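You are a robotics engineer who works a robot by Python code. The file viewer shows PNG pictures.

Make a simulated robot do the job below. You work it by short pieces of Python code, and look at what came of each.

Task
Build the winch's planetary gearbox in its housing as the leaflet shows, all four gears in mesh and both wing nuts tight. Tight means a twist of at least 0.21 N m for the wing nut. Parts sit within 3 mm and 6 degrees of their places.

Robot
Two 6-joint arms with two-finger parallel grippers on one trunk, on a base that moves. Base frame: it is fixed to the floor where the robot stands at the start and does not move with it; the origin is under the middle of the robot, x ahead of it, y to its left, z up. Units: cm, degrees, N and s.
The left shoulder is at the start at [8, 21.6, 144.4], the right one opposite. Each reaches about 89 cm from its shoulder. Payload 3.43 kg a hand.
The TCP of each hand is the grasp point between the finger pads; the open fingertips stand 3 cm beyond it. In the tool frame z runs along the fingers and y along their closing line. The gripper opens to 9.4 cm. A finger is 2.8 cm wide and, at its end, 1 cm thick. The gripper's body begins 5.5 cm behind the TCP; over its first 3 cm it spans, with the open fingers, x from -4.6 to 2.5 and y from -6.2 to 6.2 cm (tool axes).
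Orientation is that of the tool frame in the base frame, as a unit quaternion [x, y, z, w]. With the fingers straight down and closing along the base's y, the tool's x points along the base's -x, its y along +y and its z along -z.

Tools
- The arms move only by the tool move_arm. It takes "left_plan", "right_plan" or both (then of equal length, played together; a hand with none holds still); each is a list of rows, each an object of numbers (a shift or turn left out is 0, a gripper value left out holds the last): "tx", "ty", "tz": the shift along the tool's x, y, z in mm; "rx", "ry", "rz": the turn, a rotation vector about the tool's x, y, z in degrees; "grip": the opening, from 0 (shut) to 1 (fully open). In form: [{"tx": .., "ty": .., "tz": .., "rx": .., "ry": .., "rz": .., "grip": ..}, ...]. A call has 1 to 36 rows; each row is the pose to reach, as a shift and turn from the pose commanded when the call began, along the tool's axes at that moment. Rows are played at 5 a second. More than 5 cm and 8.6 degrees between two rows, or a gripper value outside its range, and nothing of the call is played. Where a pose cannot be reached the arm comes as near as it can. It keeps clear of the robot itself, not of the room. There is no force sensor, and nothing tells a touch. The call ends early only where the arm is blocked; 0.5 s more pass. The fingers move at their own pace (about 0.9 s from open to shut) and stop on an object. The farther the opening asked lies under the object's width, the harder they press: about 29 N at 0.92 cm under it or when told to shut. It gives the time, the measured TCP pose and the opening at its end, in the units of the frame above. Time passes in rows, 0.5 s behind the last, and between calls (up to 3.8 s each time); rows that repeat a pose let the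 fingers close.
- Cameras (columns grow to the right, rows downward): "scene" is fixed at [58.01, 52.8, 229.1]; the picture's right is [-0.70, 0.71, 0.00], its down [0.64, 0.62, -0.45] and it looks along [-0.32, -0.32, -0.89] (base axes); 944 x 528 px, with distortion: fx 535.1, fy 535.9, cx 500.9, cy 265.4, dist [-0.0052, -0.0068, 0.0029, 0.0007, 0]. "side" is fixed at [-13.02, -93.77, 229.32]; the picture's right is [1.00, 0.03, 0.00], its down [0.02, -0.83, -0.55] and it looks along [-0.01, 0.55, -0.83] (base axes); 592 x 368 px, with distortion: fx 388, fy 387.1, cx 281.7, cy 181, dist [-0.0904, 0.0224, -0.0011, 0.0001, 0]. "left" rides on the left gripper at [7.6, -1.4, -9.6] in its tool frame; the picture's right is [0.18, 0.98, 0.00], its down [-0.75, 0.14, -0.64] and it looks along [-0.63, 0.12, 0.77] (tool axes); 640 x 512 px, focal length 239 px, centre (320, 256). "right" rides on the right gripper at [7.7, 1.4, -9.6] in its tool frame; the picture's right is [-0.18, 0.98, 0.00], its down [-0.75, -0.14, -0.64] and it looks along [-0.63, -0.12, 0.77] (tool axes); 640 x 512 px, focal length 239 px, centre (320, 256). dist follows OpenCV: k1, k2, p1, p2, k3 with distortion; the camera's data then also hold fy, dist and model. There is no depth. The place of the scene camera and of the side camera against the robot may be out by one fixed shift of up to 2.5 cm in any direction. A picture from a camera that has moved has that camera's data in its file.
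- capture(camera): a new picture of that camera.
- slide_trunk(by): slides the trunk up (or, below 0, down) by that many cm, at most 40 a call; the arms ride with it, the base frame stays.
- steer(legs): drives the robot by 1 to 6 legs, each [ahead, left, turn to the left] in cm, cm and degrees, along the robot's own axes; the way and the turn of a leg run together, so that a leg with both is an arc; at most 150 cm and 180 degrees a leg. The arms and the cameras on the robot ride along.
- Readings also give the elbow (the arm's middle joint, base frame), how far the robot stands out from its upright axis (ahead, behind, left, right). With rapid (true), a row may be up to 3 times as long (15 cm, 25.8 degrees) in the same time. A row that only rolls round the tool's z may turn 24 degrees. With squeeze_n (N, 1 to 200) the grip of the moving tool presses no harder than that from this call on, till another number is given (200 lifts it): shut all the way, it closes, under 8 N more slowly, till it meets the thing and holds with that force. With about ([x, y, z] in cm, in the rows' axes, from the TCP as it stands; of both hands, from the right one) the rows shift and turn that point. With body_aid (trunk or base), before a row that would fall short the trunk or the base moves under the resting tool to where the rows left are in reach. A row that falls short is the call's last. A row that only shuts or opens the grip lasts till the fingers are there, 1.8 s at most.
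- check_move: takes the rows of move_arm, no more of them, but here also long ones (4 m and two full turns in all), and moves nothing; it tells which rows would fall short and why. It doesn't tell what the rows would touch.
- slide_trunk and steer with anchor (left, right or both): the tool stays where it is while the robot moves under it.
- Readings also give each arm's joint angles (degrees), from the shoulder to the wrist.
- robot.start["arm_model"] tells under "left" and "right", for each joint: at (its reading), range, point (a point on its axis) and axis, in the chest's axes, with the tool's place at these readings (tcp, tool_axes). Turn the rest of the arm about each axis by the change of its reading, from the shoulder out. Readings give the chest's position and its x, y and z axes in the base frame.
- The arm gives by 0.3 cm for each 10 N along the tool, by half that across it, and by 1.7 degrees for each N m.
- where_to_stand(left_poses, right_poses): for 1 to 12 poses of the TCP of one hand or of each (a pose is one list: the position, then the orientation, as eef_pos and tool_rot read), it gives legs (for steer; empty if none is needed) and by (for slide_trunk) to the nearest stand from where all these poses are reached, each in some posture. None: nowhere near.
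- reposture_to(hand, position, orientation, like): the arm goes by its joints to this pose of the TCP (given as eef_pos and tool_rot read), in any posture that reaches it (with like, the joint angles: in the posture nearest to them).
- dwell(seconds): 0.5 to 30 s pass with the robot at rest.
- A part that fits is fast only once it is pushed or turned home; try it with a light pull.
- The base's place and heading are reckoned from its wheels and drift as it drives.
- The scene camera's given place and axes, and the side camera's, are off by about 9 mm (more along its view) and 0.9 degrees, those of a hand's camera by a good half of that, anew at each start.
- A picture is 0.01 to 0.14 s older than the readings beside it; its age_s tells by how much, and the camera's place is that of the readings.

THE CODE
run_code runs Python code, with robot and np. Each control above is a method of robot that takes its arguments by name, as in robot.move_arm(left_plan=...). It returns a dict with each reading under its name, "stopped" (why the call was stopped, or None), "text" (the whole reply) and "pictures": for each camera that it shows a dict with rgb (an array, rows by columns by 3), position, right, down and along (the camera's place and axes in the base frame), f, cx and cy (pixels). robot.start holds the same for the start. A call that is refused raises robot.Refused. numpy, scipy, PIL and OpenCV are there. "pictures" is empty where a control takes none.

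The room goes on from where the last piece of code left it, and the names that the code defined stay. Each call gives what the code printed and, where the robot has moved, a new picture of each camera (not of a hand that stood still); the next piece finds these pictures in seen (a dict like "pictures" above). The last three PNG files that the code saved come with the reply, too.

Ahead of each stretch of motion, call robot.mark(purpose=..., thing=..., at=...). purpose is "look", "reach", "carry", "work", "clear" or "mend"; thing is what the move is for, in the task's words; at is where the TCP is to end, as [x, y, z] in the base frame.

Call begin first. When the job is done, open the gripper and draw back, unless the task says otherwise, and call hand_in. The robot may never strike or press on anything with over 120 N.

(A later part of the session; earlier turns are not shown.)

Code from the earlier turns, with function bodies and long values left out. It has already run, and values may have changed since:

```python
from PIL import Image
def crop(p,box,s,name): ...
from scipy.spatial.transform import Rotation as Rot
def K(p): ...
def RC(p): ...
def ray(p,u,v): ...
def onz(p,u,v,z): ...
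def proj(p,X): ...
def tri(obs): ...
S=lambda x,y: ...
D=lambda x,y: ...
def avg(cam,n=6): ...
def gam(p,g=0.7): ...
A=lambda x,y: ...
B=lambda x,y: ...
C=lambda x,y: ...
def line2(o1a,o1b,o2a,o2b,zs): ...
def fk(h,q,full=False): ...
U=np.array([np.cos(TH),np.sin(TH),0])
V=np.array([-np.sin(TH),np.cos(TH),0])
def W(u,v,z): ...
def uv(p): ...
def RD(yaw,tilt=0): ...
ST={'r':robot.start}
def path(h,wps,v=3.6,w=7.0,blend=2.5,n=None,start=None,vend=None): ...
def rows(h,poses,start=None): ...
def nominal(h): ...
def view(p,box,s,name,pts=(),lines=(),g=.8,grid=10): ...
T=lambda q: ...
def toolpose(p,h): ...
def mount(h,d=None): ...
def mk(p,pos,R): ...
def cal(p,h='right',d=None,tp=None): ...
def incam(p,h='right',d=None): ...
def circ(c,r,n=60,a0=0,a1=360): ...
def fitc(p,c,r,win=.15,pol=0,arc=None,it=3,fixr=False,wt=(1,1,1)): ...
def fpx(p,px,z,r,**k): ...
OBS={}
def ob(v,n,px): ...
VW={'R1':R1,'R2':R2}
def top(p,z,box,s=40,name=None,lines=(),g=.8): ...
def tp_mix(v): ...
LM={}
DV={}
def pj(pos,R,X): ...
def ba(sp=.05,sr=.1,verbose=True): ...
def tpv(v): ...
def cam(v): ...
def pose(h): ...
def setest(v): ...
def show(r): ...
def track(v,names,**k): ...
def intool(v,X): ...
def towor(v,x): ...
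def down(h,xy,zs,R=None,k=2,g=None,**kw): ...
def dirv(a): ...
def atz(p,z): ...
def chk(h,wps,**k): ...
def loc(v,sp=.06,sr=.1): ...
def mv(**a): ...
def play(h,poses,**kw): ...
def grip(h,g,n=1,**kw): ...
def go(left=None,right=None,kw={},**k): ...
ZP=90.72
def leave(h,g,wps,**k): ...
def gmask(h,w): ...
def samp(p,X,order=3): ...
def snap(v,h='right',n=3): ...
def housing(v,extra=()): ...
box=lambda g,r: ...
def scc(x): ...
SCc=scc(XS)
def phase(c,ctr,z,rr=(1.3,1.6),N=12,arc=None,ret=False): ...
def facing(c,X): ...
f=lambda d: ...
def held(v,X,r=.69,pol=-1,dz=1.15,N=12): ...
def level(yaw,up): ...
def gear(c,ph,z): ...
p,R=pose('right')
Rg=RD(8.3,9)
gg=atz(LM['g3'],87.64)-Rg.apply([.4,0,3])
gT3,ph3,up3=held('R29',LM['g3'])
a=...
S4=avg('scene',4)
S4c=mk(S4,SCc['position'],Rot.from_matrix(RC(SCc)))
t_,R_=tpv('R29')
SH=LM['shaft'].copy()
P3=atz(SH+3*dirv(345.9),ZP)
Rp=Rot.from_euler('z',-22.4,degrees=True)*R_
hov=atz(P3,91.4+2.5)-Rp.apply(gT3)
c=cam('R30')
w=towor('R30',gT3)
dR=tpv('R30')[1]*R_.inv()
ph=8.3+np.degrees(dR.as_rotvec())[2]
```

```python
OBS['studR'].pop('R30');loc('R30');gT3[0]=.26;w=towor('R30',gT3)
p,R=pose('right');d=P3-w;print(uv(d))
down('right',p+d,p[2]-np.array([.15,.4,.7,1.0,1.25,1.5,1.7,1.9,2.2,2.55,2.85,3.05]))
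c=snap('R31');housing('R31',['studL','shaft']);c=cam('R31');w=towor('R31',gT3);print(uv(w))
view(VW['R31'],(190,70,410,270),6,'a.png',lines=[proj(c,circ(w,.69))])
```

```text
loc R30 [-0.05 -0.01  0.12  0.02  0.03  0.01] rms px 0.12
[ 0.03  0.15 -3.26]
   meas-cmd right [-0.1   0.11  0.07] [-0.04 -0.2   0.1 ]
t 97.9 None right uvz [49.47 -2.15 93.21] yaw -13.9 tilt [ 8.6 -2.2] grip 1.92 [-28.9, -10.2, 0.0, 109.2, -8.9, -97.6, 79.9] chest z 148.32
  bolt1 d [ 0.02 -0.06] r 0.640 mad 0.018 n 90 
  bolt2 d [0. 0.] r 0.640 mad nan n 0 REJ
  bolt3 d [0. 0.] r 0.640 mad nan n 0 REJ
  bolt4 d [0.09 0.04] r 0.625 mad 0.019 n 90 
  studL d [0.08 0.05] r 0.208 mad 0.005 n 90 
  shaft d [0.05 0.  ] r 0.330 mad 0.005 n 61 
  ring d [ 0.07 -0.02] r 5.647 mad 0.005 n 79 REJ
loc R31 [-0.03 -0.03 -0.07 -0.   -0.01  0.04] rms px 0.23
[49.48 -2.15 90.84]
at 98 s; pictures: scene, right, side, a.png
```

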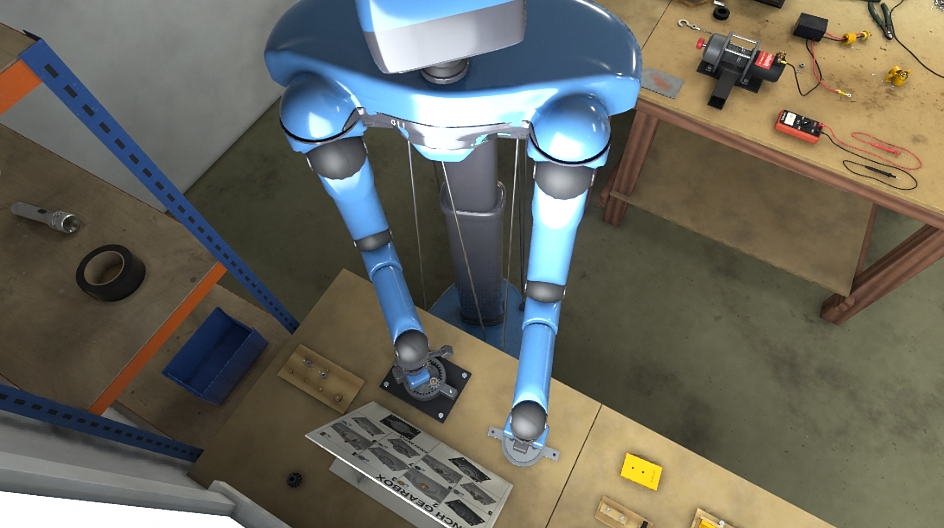

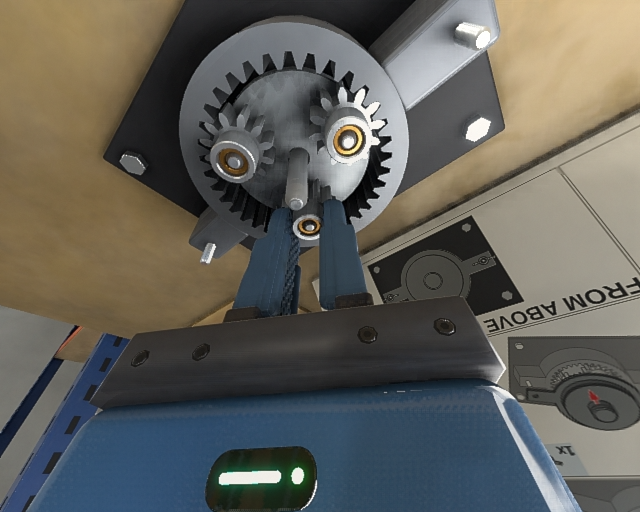

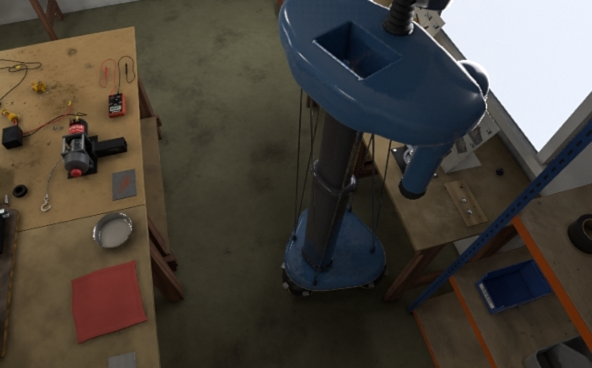

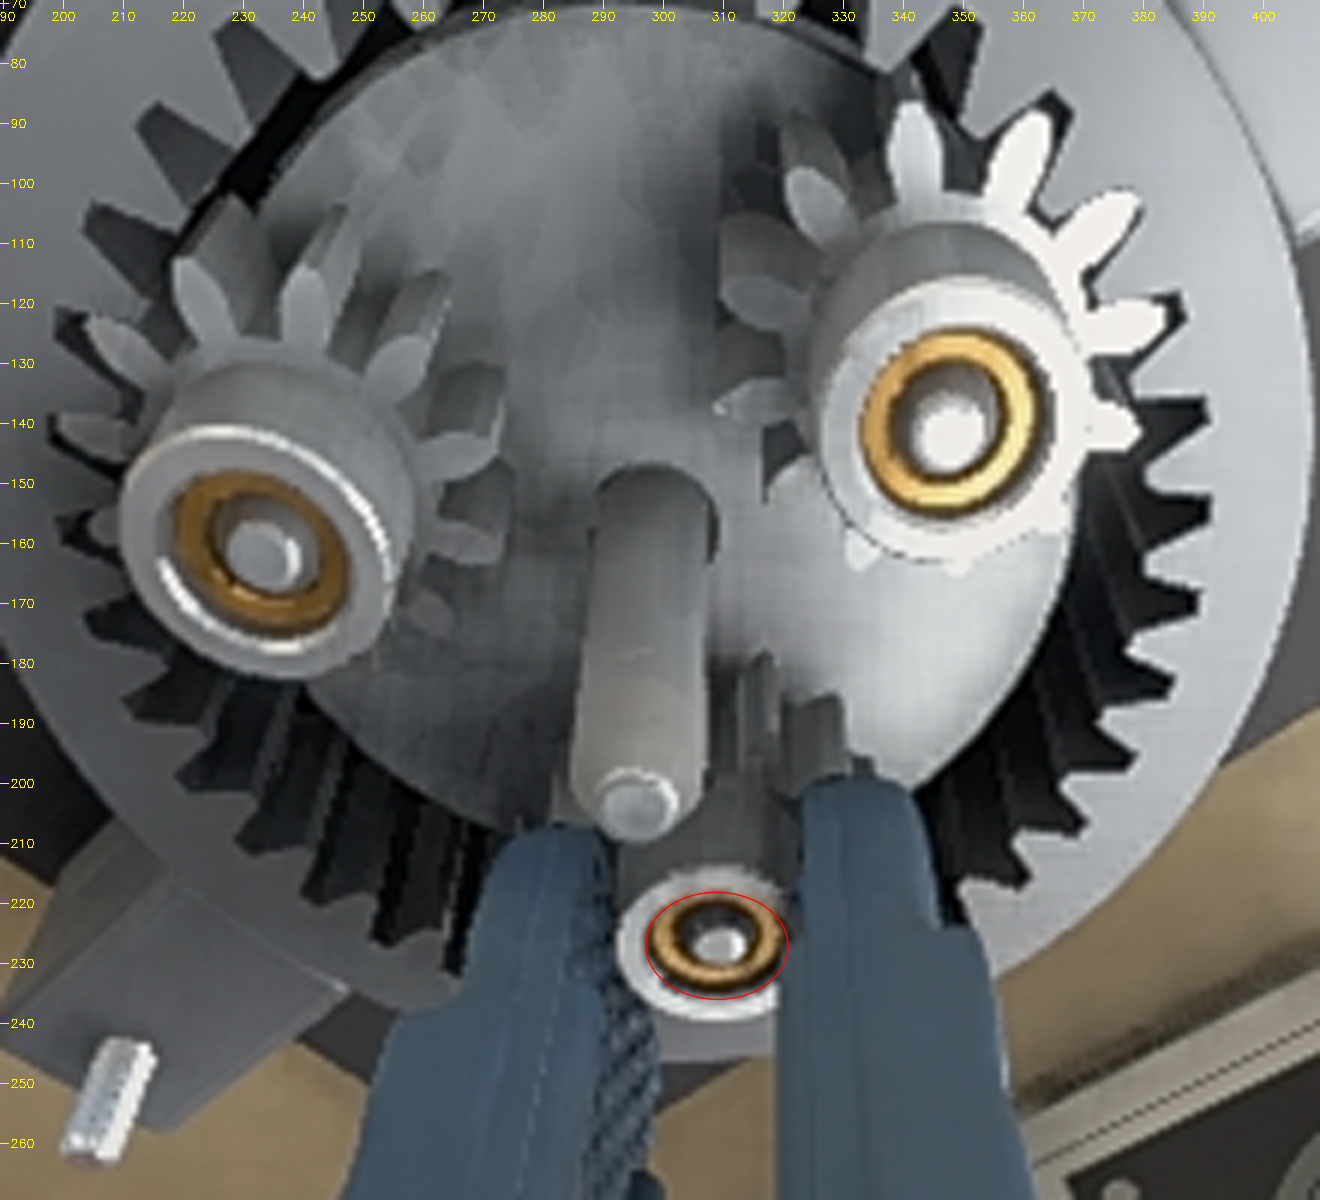

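```python
p,R=pose('right');Rg=RD(44.5,6);gg=atz(LM['sun'],87.62)-Rg.apply([.8,0,3])
c=cam('R31')
for a_ in(105.9,225.9):
    f_=fitc(c,atz(SH+3*dirv(a_),90.6),.6,pol=0,wt=(1,0,-1));d=f_['c']-SH;print(np.degrees(np.arctan2(d[1],d[0]))%360,np.hypot(*d[:2]),f_['r'],phase(c,f_['c'],89.52,arc=(a_+100,a_+260)))
print(robot.check_move(right_plan=rows('right',[(gg,Rg,None)]))['text'])
robot.mark(purpose='reach',thing='sun gear',at=list(gg))
leave('right',.29,[(atz(p,97.6),R),(W(56,-17,97.5),RD(15,7)),(W(77,-21,96.5),Rg),(atz(gg,95.2),Rg),(atz(gg,93.4),Rg,.36)],v=4)
c=snap('R32');Ls=track('R32',['sun'],win=.3);c=loc('R32')
a=facing(c,LM['sun']);ph=phase(c,LM['sun'],87.22,arc=(a-105,a+105));print(ph)
view(VW['R32'],(270,140,350,230),11,'a.png',g=.45,lines=[proj(c,gear(LM['sun'],ph[0],87.22)),proj(c,gear(LM['sun'],ph[0],85.87)),proj(c,circ(LM['sun'],.97))])
```

```text
105.23919214192182 3.0293581146817012 0.6310799634444335 (np.float64(18.50344127965142), np.float64(6.211199816300648), 160)
227.27788174246797 3.0647936008753747 0.694415062993895 (np.float64(17.798173136873046), np.float64(9.397755577936463), 160)
every row is in reach
   meas-cmd right [-0.07 -0.    0.13] [ 0.06 -0.14 -0.05]
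t 102.9 None right uvz [ 84.11 -15.56  93.37] yaw 44.3 tilt [4.2 4.3] grip 3.4 [15.3, 32.7, 0.0, 53.0, 2.3, -80.2, -21.4] chest z 148.32
  sun d [-0.09 -0.05] r 0.558 mad 0.011 n 90 
loc R32 [ 0.05  0.05  0.04  0.01 -0.01 -0.  ] rms px 0.06
(np.float64(29.37706070263636), np.float64(5.9694155649687595), 210)
at 103 s; pictures: scene, right, side, a.png
```

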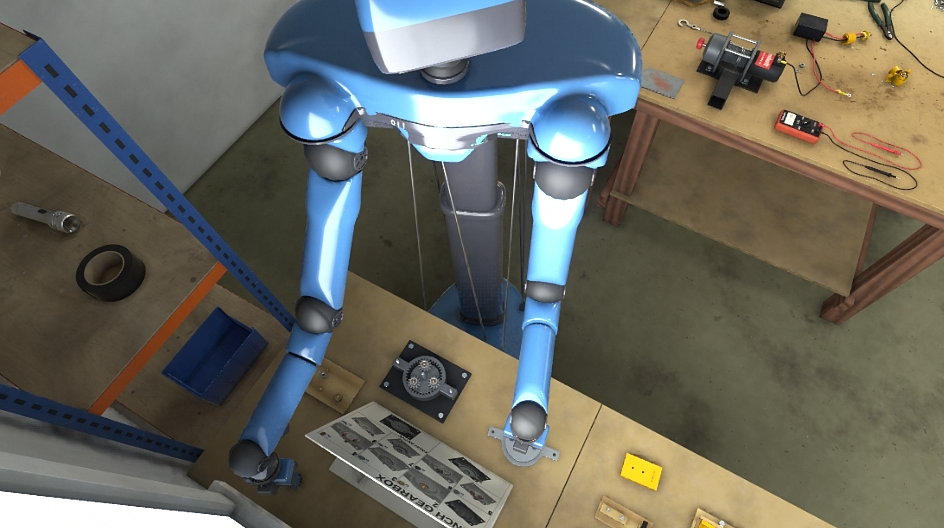

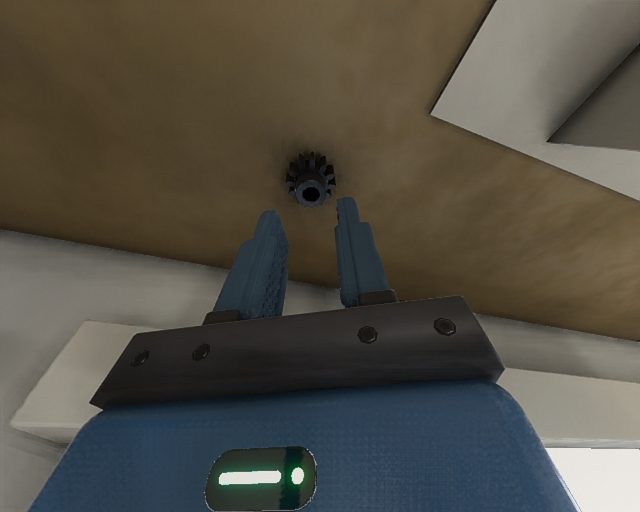

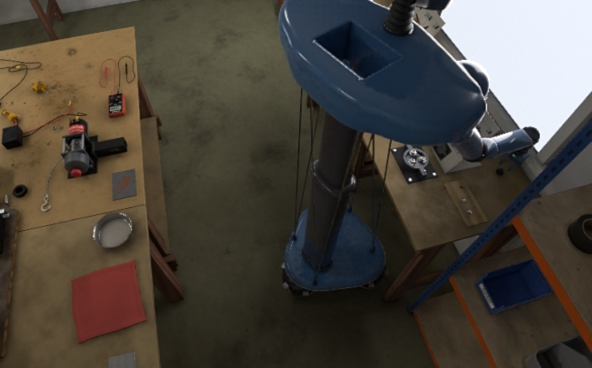

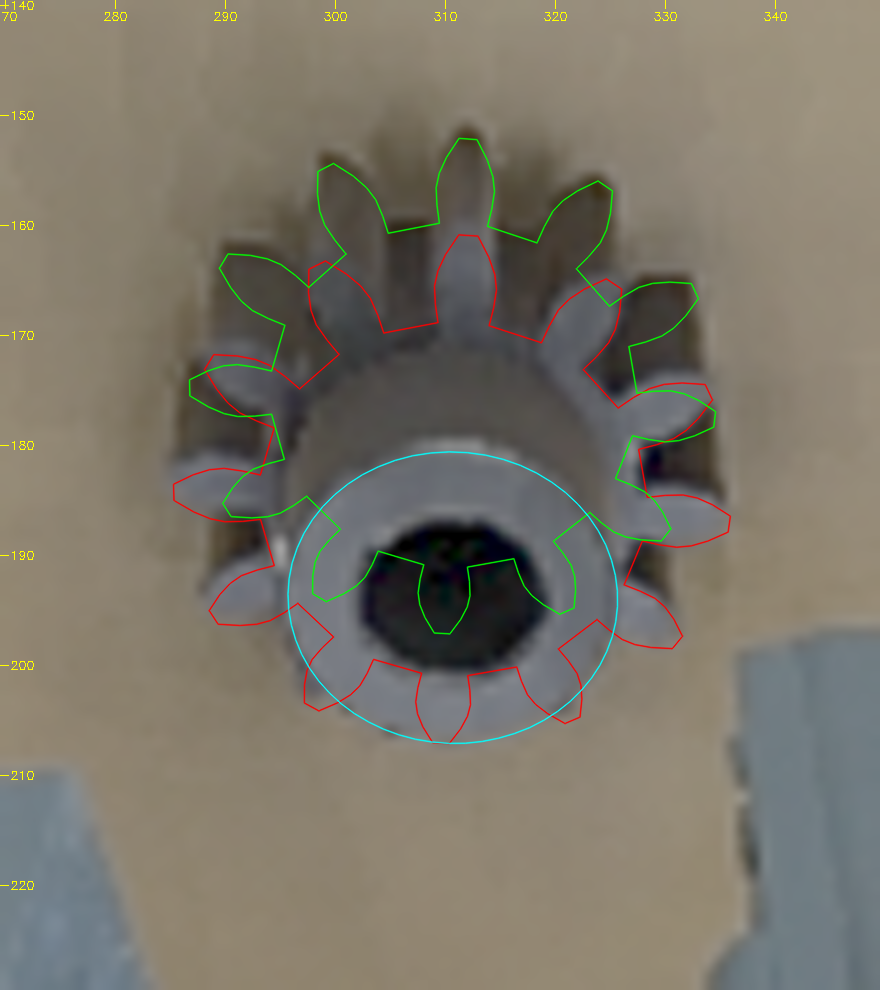

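```python
ba(verbose=False);setest('R32');print(uv(LM['sun']),DV['R32'])
Rg=RD(44.4,6);gg=atz(LM['sun'],87.64)-Rg.apply([.8,0,3])
go(right=[(gg,Rg,.3)],v=1.5)
grip('right',0)
c=snap('R33');gT4,ph4,up4=held('R33',LM['sun'],r=.55);w=towor('R33',gT4)
a=view(VW['R33'],(270,150,350,240),9,None,g=.45,lines=[proj(c,gear(w,29.4,87.22)),proj(c,gear(w,29.4,85.87)),proj(c,circ(w,.55))])
Image.fromarray(a).save('a.png')
assert 1.7<ST['r']['right_grip_width']<2.1
t_,R_=tpv('R33');SH=LM['shaft'].copy();rz=lambda a:Rot.from_euler('z',a,degrees=True)
Rp=rz(61.5)*R_;hov=atz(SH,93.2+2.5)-Rp.apply(gT4)
robot.mark(purpose='carry',thing='sun gear',at=list(atz(hov,93.2)))
go(right=[(t_+[0,0,3.5],R_),(W(77,-21,96.3),R_),(W(55.5,-16.5,98),rz(38)*R_),(hov+[0,0,.5]-2*V+U,Rp),(hov,Rp)],v=4,blend=2)
c=snap('R34');Ls=housing('R34',['studR','studL']);c=cam('R34');w=towor('R34',gT4);print(uv(w),uv(SH));held('R34',w,r=.55)
dR=tpv('R34')[1]*R_.inv();print(np.degrees(dR.as_rotvec()));ph=29.4+np.degrees(dR.as_rotvec())[2]
view(VW['R34'],(220,90,410,270),7,'b.png',lines=[proj(c,circ(w,.55)),proj(c,gear(w,ph,w[2]-2.5))]+[proj(c,gear(SH+3*dirv(a_),15.9,89.5)) for a_ in(105.9,225.9,345.9)])
```

```text
mount {'right': array([ 0.03,  0.54,  0.11, -0.22,  0.23, -0.03]), 'left': array([-0.18,  0.29,  0.64,  0.23, -0.31,  0.13])}
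[ 83.51 -15.57  88.39] [ 0.01  0.01  0.01  0.   -0.   -0.  ]
   meas-cmd right [-0.07  0.12  0.16] [-0.25 -0.21 -0.23]
t 104.5 None right uvz [ 83.93 -15.29  90.74] yaw 44.2 tilt [4.4 3.9] grip 2.83 [15.0, 34.2, 0.0, 45.6, 2.0, -74.1, -21.2] chest z 148.32
   meas-cmd right [-0.07  0.13  0.15] [-0.21 -0.08  0.24]
t 105.1 None right uvz [ 83.93 -15.28  90.73] yaw 44.7 tilt [4.2 3.9] grip 1.92 [15.0, 34.3, 0.0, 45.3, 2.0, -74.1, -21.7] chest z 148.32
held R33 [ 0.69 -0.    2.28] r 0.581 mad 0.009 tooth [ 23.9   0.4 107. ] rel to hand 9.2
   meas-cmd right [-0.12 -0.04 -0.13] [ 0.06 -0.23 -0.27]
t 108.8 None right uvz [46.92 -0.18 97.86] yaw 105.7 tilt [-1.3  5.9] grip 1.92 [-26.7, -11.3, 0.0, 118.9, 3.7, -102.7, -39.7] chest z 148.32
  bolt1 d [0. 0.] r 0.640 mad nan n 0 REJ
  bolt2 d [-0.01 -0.01] r 0.614 mad 0.017 n 90 
  bolt3 d [-0.01 -0.02] r 0.652 mad 0.021 n 89 
  bolt4 d [0. 0.] r 0.640 mad nan n 0 REJ
  studR d [-0.01 -0.01] r 0.199 mad 0.003 n 89 
  studL d [0. 0.] r 0.210 mad nan n 0 REJ
  ring d [-0.01 -0.  ] r 5.618 mad 0.007 n 84 
loc R34 [ 0.01  0.01 -0.    0.   -0.    0.  ] rms px 0.06
[46.94 -0.53 95.51] [46.93 -0.66 92.55]
held R34 [ 0.67 -0.02  2.28] r 0.565 mad 0.010 tooth [ 28.7   0.9 105. ] rel to hand 13.0
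[ 0.17 -0.26 61.02]
at 109 s; pictures: scene, right, side, a.png, b.png
```

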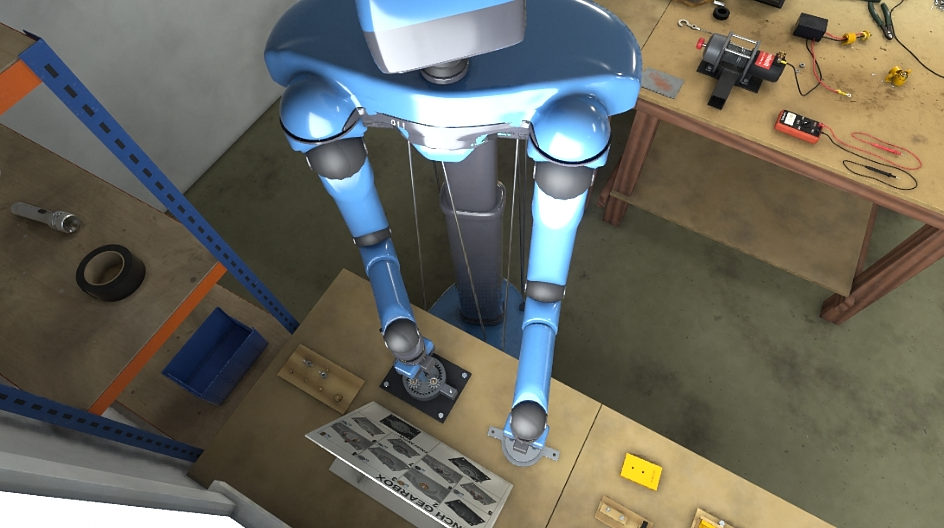

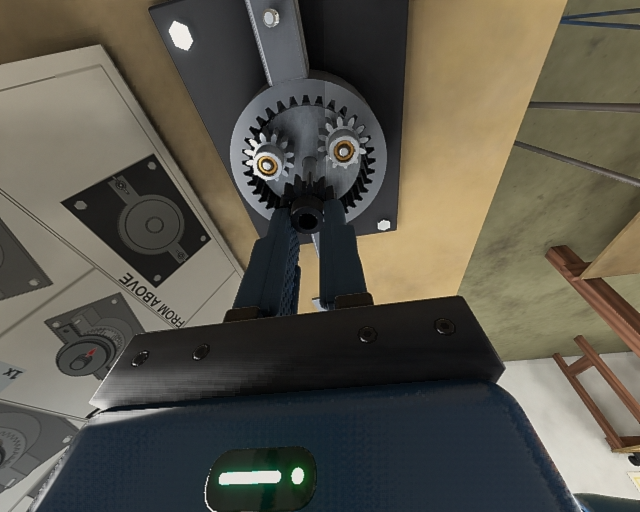

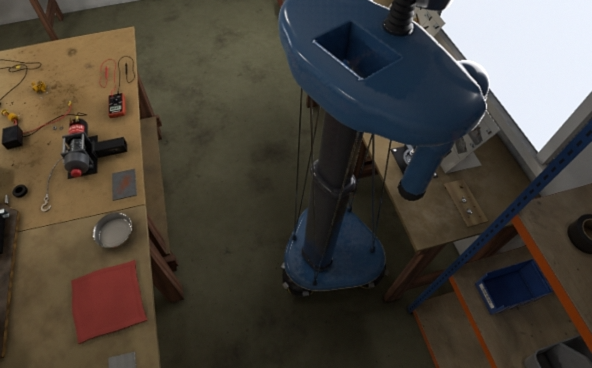

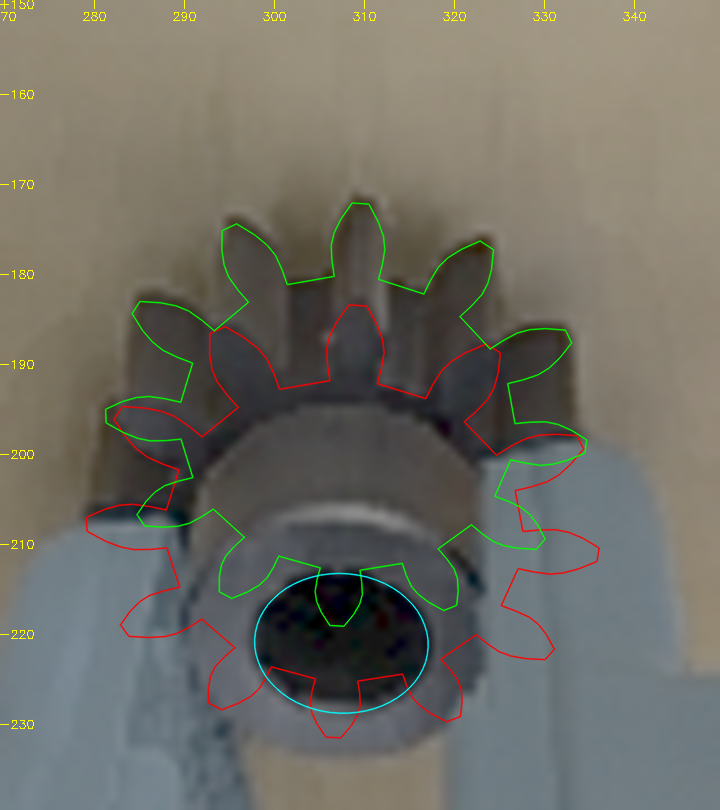

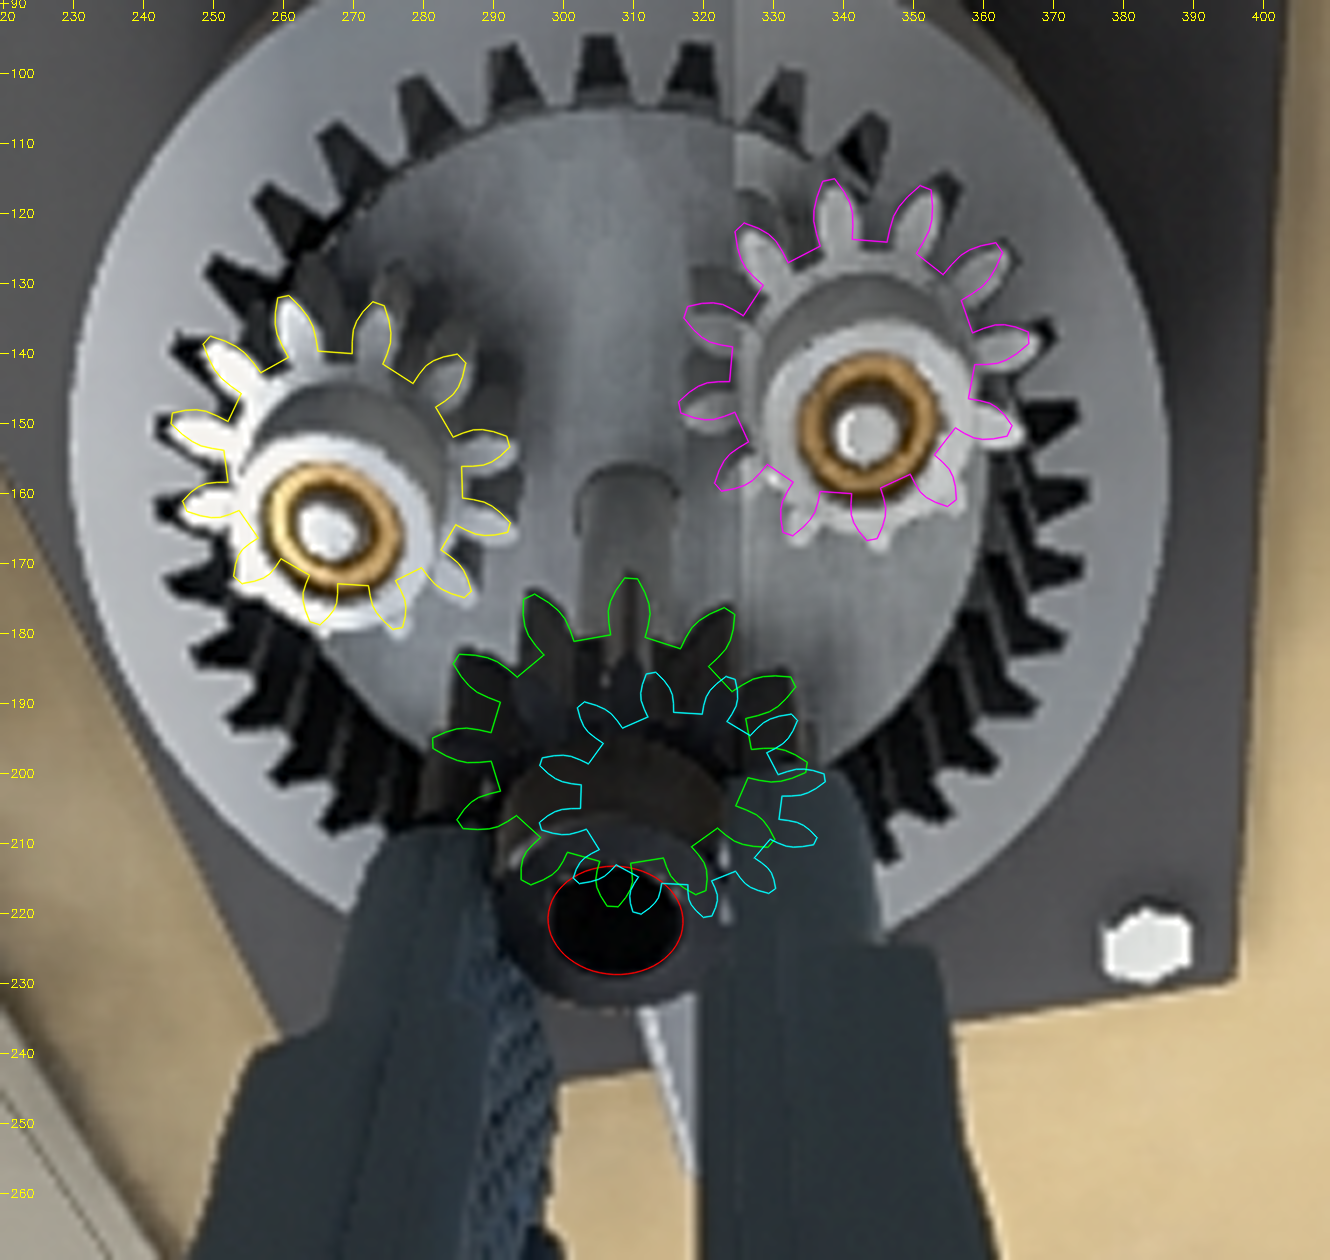

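```python
from scipy.optimize import minimize
def fitgear(c,C,ph,z,hubz=None,arc=None,fixc=False):
    pr=np.array([(1.28,.168),(1.35,.177),(1.42,.18),(1.5,.165),(1.57,.138),(1.64,.103)]);nr=np.array([-.15,-.08,.05,.27,.4,.47])
    fa=facing(c,atz(C,z));ks=[k for k in range(12) if abs((ph+30*k-fa+180)%360-180)<(arc or 110)]
    def sc(x):
        P=[];Nn=[]
        for k in ks:
            e,t=dirv(x[2]+30*k),dirv(x[2]+30*k+90)
            for s_ in(1,-1):
                P.append(np.r_[x[0]/20,x[1]/20,0]*(0 if fixc else 1)+atz(C,z)+pr[:,:1]*e+s_*pr[:,1:]*t);Nn.append(nr[:,None]*e+s_*np.sqrt(1-nr**2)[:,None]*t)
        P=np.concatenate(P);Nn=np.concatenate(Nn);I,ok=samp(c,np.stack([P-.05*Nn,P+.05*Nn]),order=1);g=(I[0]-I[1]).mean(1)
        return -np.sqrt(abs(g)*ok.all(0)+4).mean()
    s=minimize(sc,[0,0,ph],method='Nelder-Mead',options=dict(initial_simplex=np.array([0,0,ph])+np.r_[np.zeros((1,3)),np.eye(3)*1.2],xatol=.03,fatol=1e-3))
    return atz(C,z)+np.r_[s.x[:2]/20,0]*(0 if fixc else 1),s.x[2]
for v,a_ in(('R34',225.9),('R34',345.9),('R31',105.9),('R31',225.9),('R30',105.9),('R30',225.9)):
    C_,th=fitgear(cam(v),SH+3*dirv(a_),15.9,89.57);ti=a_+180+(th-15.9);q=C_+1.5*dirv(ti)-SH;d=C_-SH
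    print(v,a_,'centre',round(np.degrees(np.arctan2(d[1],d[0]))%360,1),round(np.hypot(*d[:2]),2),'phase %.1f'%th,'sun tooth wanted %.1f'%((np.degrees(np.arctan2(q[1],q[0]))+15+5)%30-5))
print('sun',fitgear(cam('R32'),LM['sun'],29.4,87.25),fitgear(cam('R33'),towor('R33',gT4),29.4,85.87,arc=50),fitgear(cam('R34'),w,30.4,w[2]-2.52,arc=50),w)
for v in('R32','R33','R34'):
    m=tpv(v)[1].as_matrix();print(v,np.degrees(np.arctan2(-m[0,1],m[1,1])))
```

```text
R34 225.9 centre 224.2 3.02 phase 16.8 sun tooth wanted -3.4
R34 345.9 centre 346.6 2.93 phase 16.2 sun tooth wanted 2.1
R31 105.9 centre 104.8 3.06 phase 16.1 sun tooth wanted -1.5
R31 225.9 centre 226.3 3.04 phase 17.0 sun tooth wanted 0.6
R30 105.9 centre 105.0 3.06 phase 16.1 sun tooth wanted -1.0
R30 225.9 centre 225.8 3.04 phase 16.8 sun tooth wanted -0.2
sun (array([84.56,  7.86, 87.25]), np.float64(28.25496541820911)) (array([84.54,  7.9 , 85.87]), np.float64(29.403579842240585)) (array([45.3 , 12.32, 92.99]), np.float64(29.747630663167875)) [45.29 12.35 95.51]
R32 44.24312393088299
R33 44.69768054743463
R34 105.71482630349891
at 109 s; pictures: none, as the robot has not moved
```

```python
setest('R34');gT4[0]=.69;w=towor('R34',gT4);p,R=pose('right');d=SH-w;print(uv(d))
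down('right',p+d,p[2]-np.array([.1,.3,.55,.85,1.2,1.7,2.3,2.8,3.1,3.2]),rz(-.2)*R)
c=snap('R35');Ls=housing('R35',['studR']);c=cam('R35');w=towor('R35',gT4);print(uv(w))
G={}
for a_ in(225.9,345.9):
    C_,th=fitgear(c,SH+3*dirv(a_),15.9,89.6);ti=a_+180+(th-15.9);q=C_+1.5*dirv(ti)-SH;d=C_-SH;G[a_]=(C_,th)
    print(a_,'centre',round(np.degrees(np.arctan2(d[1],d[0]))%360,1),round(np.hypot(*d[:2]),2),'phase %.1f'%th,'sun tooth wanted %.1f'%((np.degrees(np.arctan2(q[1],q[0]))+15+5)%30-5))
sg=fitgear(c,w,30,w[2]-2.52,arc=50);print(sg)
view(VW['R35'],(240,130,380,250),10,'b.png',g=.55,lines=[proj(c,gear(sg[0],sg[1],sg[0][2]))]+[proj(c,gear(*G[a_],89.6)) for a_ in G])
```

```text
[-0.02 -0.13 -2.96]
   meas-cmd right [-0.11  0.24 -0.06] [ 0.06 -0.23 -0.07]
t 111.1 None right uvz [46.9  -0.03 94.73] yaw 105.7 tilt [-1.3  5.9] grip 1.92 [-26.7, -12.1, 0.0, 114.0, 3.6, -97.1, -40.1] chest z 148.31
  bolt1 d [0. 0.] r 0.640 mad nan n 0 REJ
  bolt2 d [0.01 0.09] r 0.613 mad 0.017 n 90 
  bolt3 d [0.03 0.05] r 0.653 mad 0.026 n 90 
  bolt4 d [0. 0.] r 0.640 mad nan n 0 REJ
  studR d [0.01 0.09] r 0.199 mad 0.002 n 90 
  ring d [0.02 0.08] r 5.599 mad 0.005 n 85 
loc R35 [ 0.01 -0.09  0.03 -0.02  0.01 -0.01] rms px 0.05
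[46.92 -0.6  92.43]
225.9 centre 224.3 3.02 phase 16.9 sun tooth wanted -3.3
345.9 centre 346.5 2.95 phase 15.9 sun tooth wanted 2.2
(array([45.31, 12.24, 89.91]), np.float64(29.645553433619217))
at 111 s; pictures: scene, right, side, b.png
```

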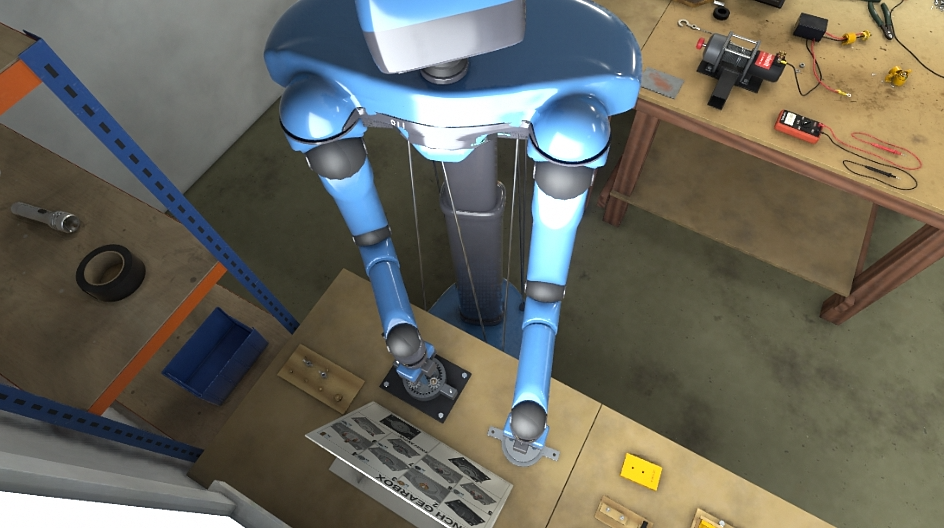

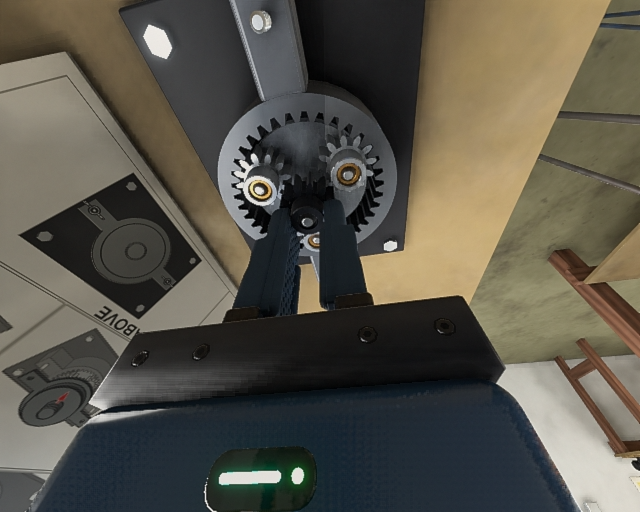

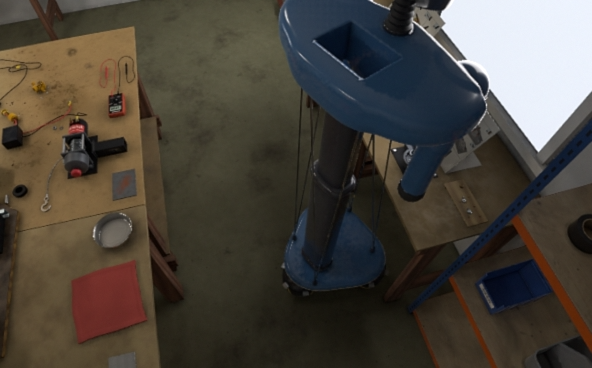

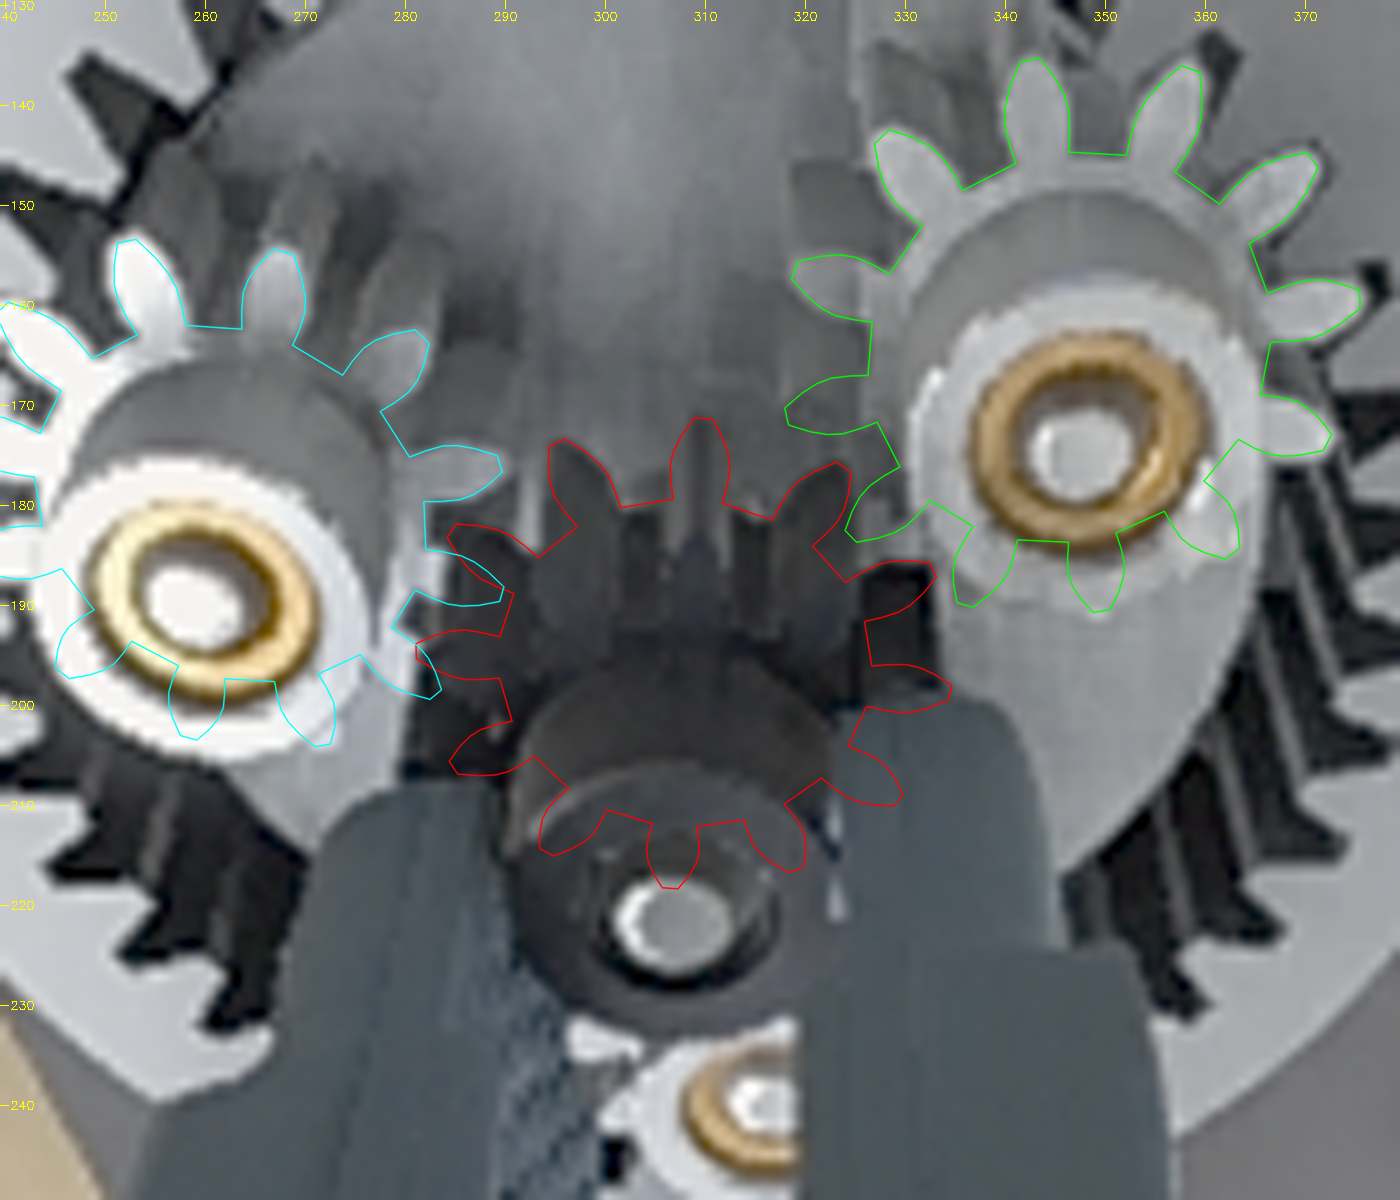

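```python
p,R=pose('right')
down('right',p-.03*V,p[2]-np.array([.15,.3,.45,.6,.8,1.0,1.2,1.3]))
c=snap('R36');Ls=housing('R36',['studR','shaft']);c=cam('R36');w=towor('R36',gT4);print(uv(w))
view(VW['R36'],(230,140,390,270),9,'b.png',g=.55,lines=[proj(c,circ(w,.55)),proj(c,gear(w,29.7,w[2]-1.12))])
```

```text
meas-cmd right [-0.1   0.15 -0.13] [ 0.13 -0.15  0.1 ]
t 113.0 None right uvz [46.9  -0.15 93.36] yaw 105.9 tilt [-1.4  5.9] grip 1.92 [-26.5, -12.3, 0.0, 111.9, 3.8, -94.8, -40.4] chest z 148.32
  bolt1 d [0. 0.] r 0.640 mad nan n 0 REJ
  bolt2 d [0.01 0.1 ] r 0.612 mad 0.018 n 90 
  bolt3 d [-0.    0.05] r 0.649 mad 0.023 n 90 
  bolt4 d [0. 0.] r 0.640 mad nan n 0 REJ
  studR d [0.02 0.1 ] r 0.199 mad 0.002 n 90 
  shaft d [0.03 0.09] r 0.299 mad 0.007 n 73 
  ring d [0.01 0.08] r 5.598 mad 0.005 n 84 
loc R36 [ 0.01 -0.1   0.01  0.02 -0.04 -0.04] rms px 0.12
[46.94 -0.65 91.15]
at 113 s; pictures: scene, right, side, b.png
```

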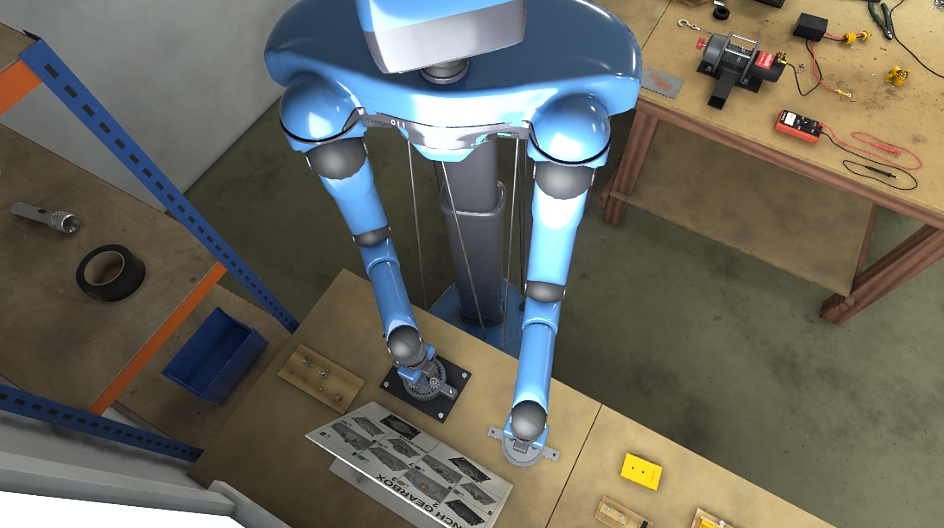

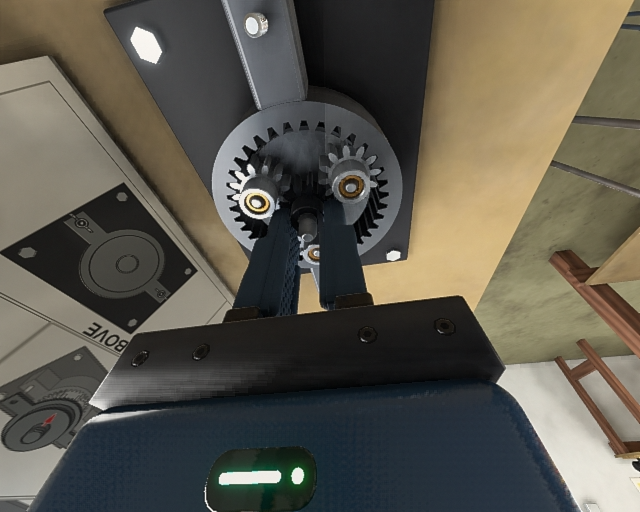

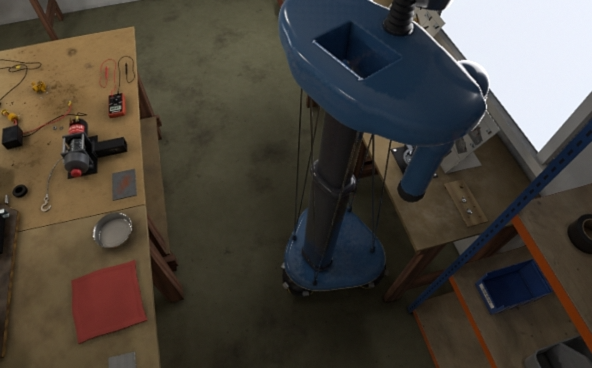

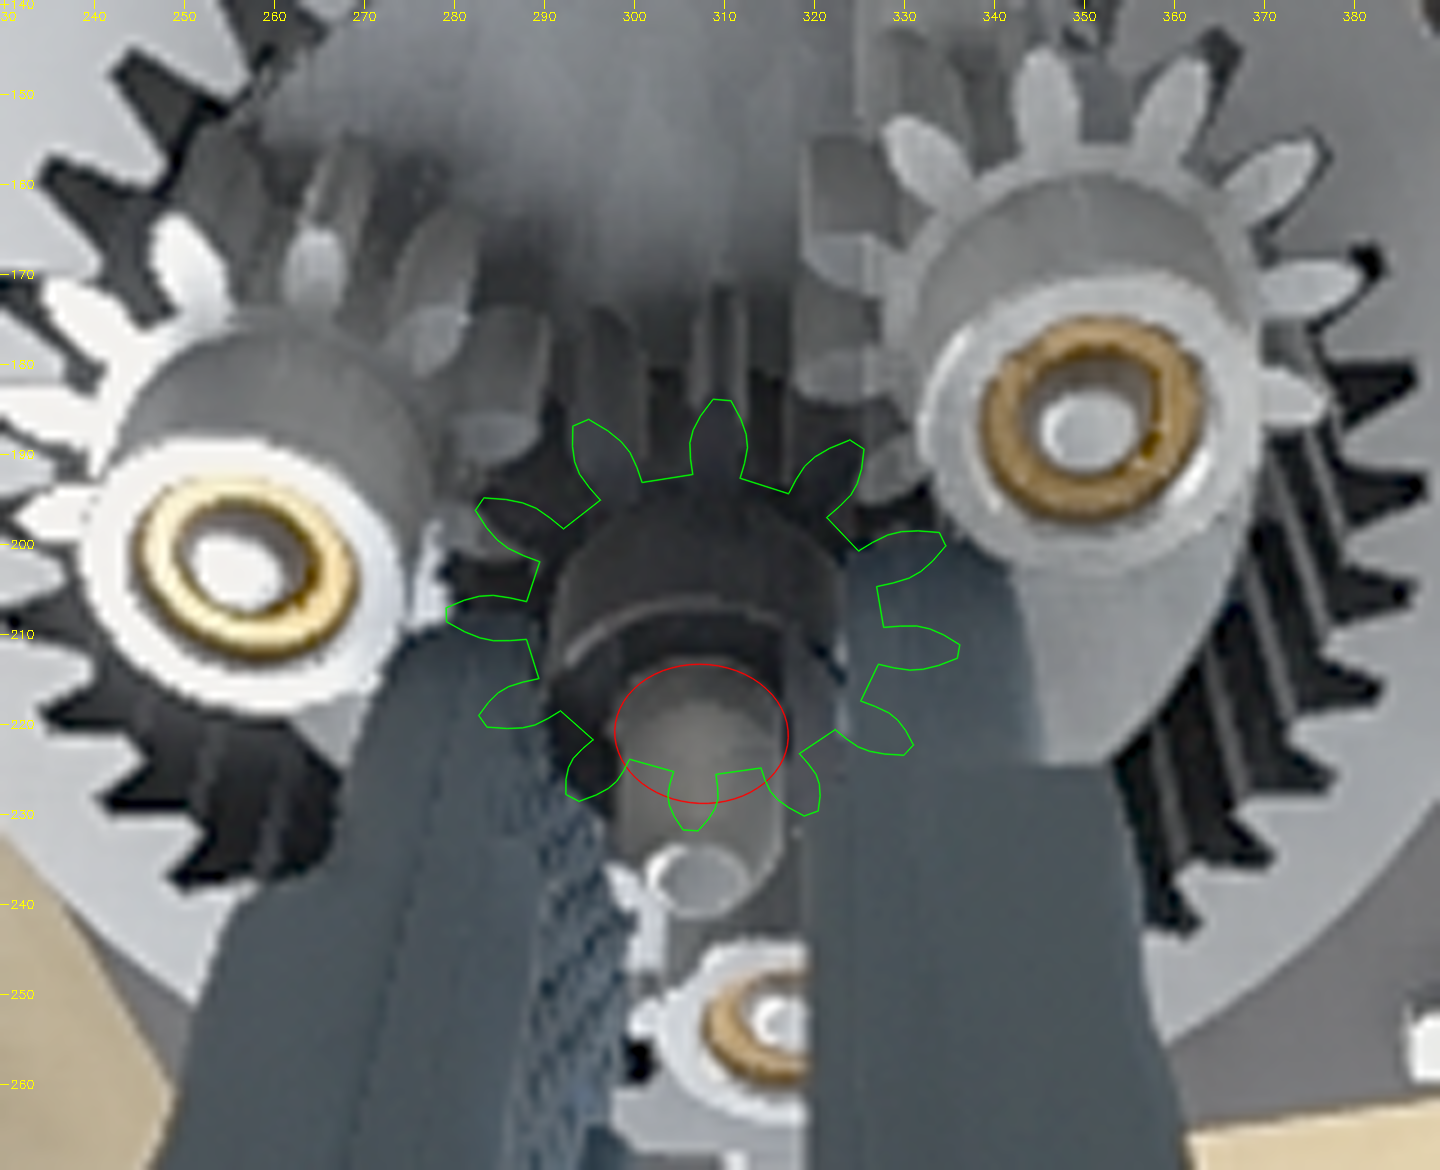

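```python
p,R=pose('right')
robot.mark(purpose='clear',thing='sun gear',at=list(atz(p,97.8)))
leave('right',.245,[(atz(p,97.8),R)],v=2.2)
c=snap('R37');Ls=housing('R37',['studR','shaft']);c=cam('R37')
f_=fitc(c,atz(SH,90.7),.97,pol=0,arc=[(215,355)],fixr=True);print('sun hub',uv(f_['c']-SH))
view(VW['R37'],(225,100,395,250),9,'b.png',g=.5,lines=[proj(c,circ(atz(SH,90.7),.97)),proj(c,gear(SH,29.7,89.6))])
S4=avg('scene',3)
```

```text
meas-cmd right [-0.01  0.06  0.02] [ 0.13 -0.15  0.1 ]
t 114.6 None right uvz [47.01 -0.24 97.81] yaw 105.9 tilt [-1.4  5.9] grip 2.33 [-26.3, -11.4, 0.0, 118.8, 3.8, -102.6, -40.0] chest z 148.32
  bolt1 d [0. 0.] r 0.640 mad nan n 0 REJ
  bolt2 d [0.06 0.01] r 0.616 mad 0.020 n 90 
  bolt3 d [ 0.05 -0.01] r 0.653 mad 0.023 n 90 
  bolt4 d [0. 0.] r 0.640 mad nan n 0 REJ
  studR d [0.07 0.05] r 0.241 mad 0.015 n 87 
  shaft d [0.07 0.01] r 0.315 mad 0.012 n 72 
  ring d [0.05 0.  ] r 5.611 mad 0.006 n 87 
loc R37 [-0.05 -0.06  0.03  0.1   0.03  0.  ] rms px 0.24
sun hub [ 0.06  0.01 -1.85]
at 115 s; pictures: scene, right, side, b.png
```

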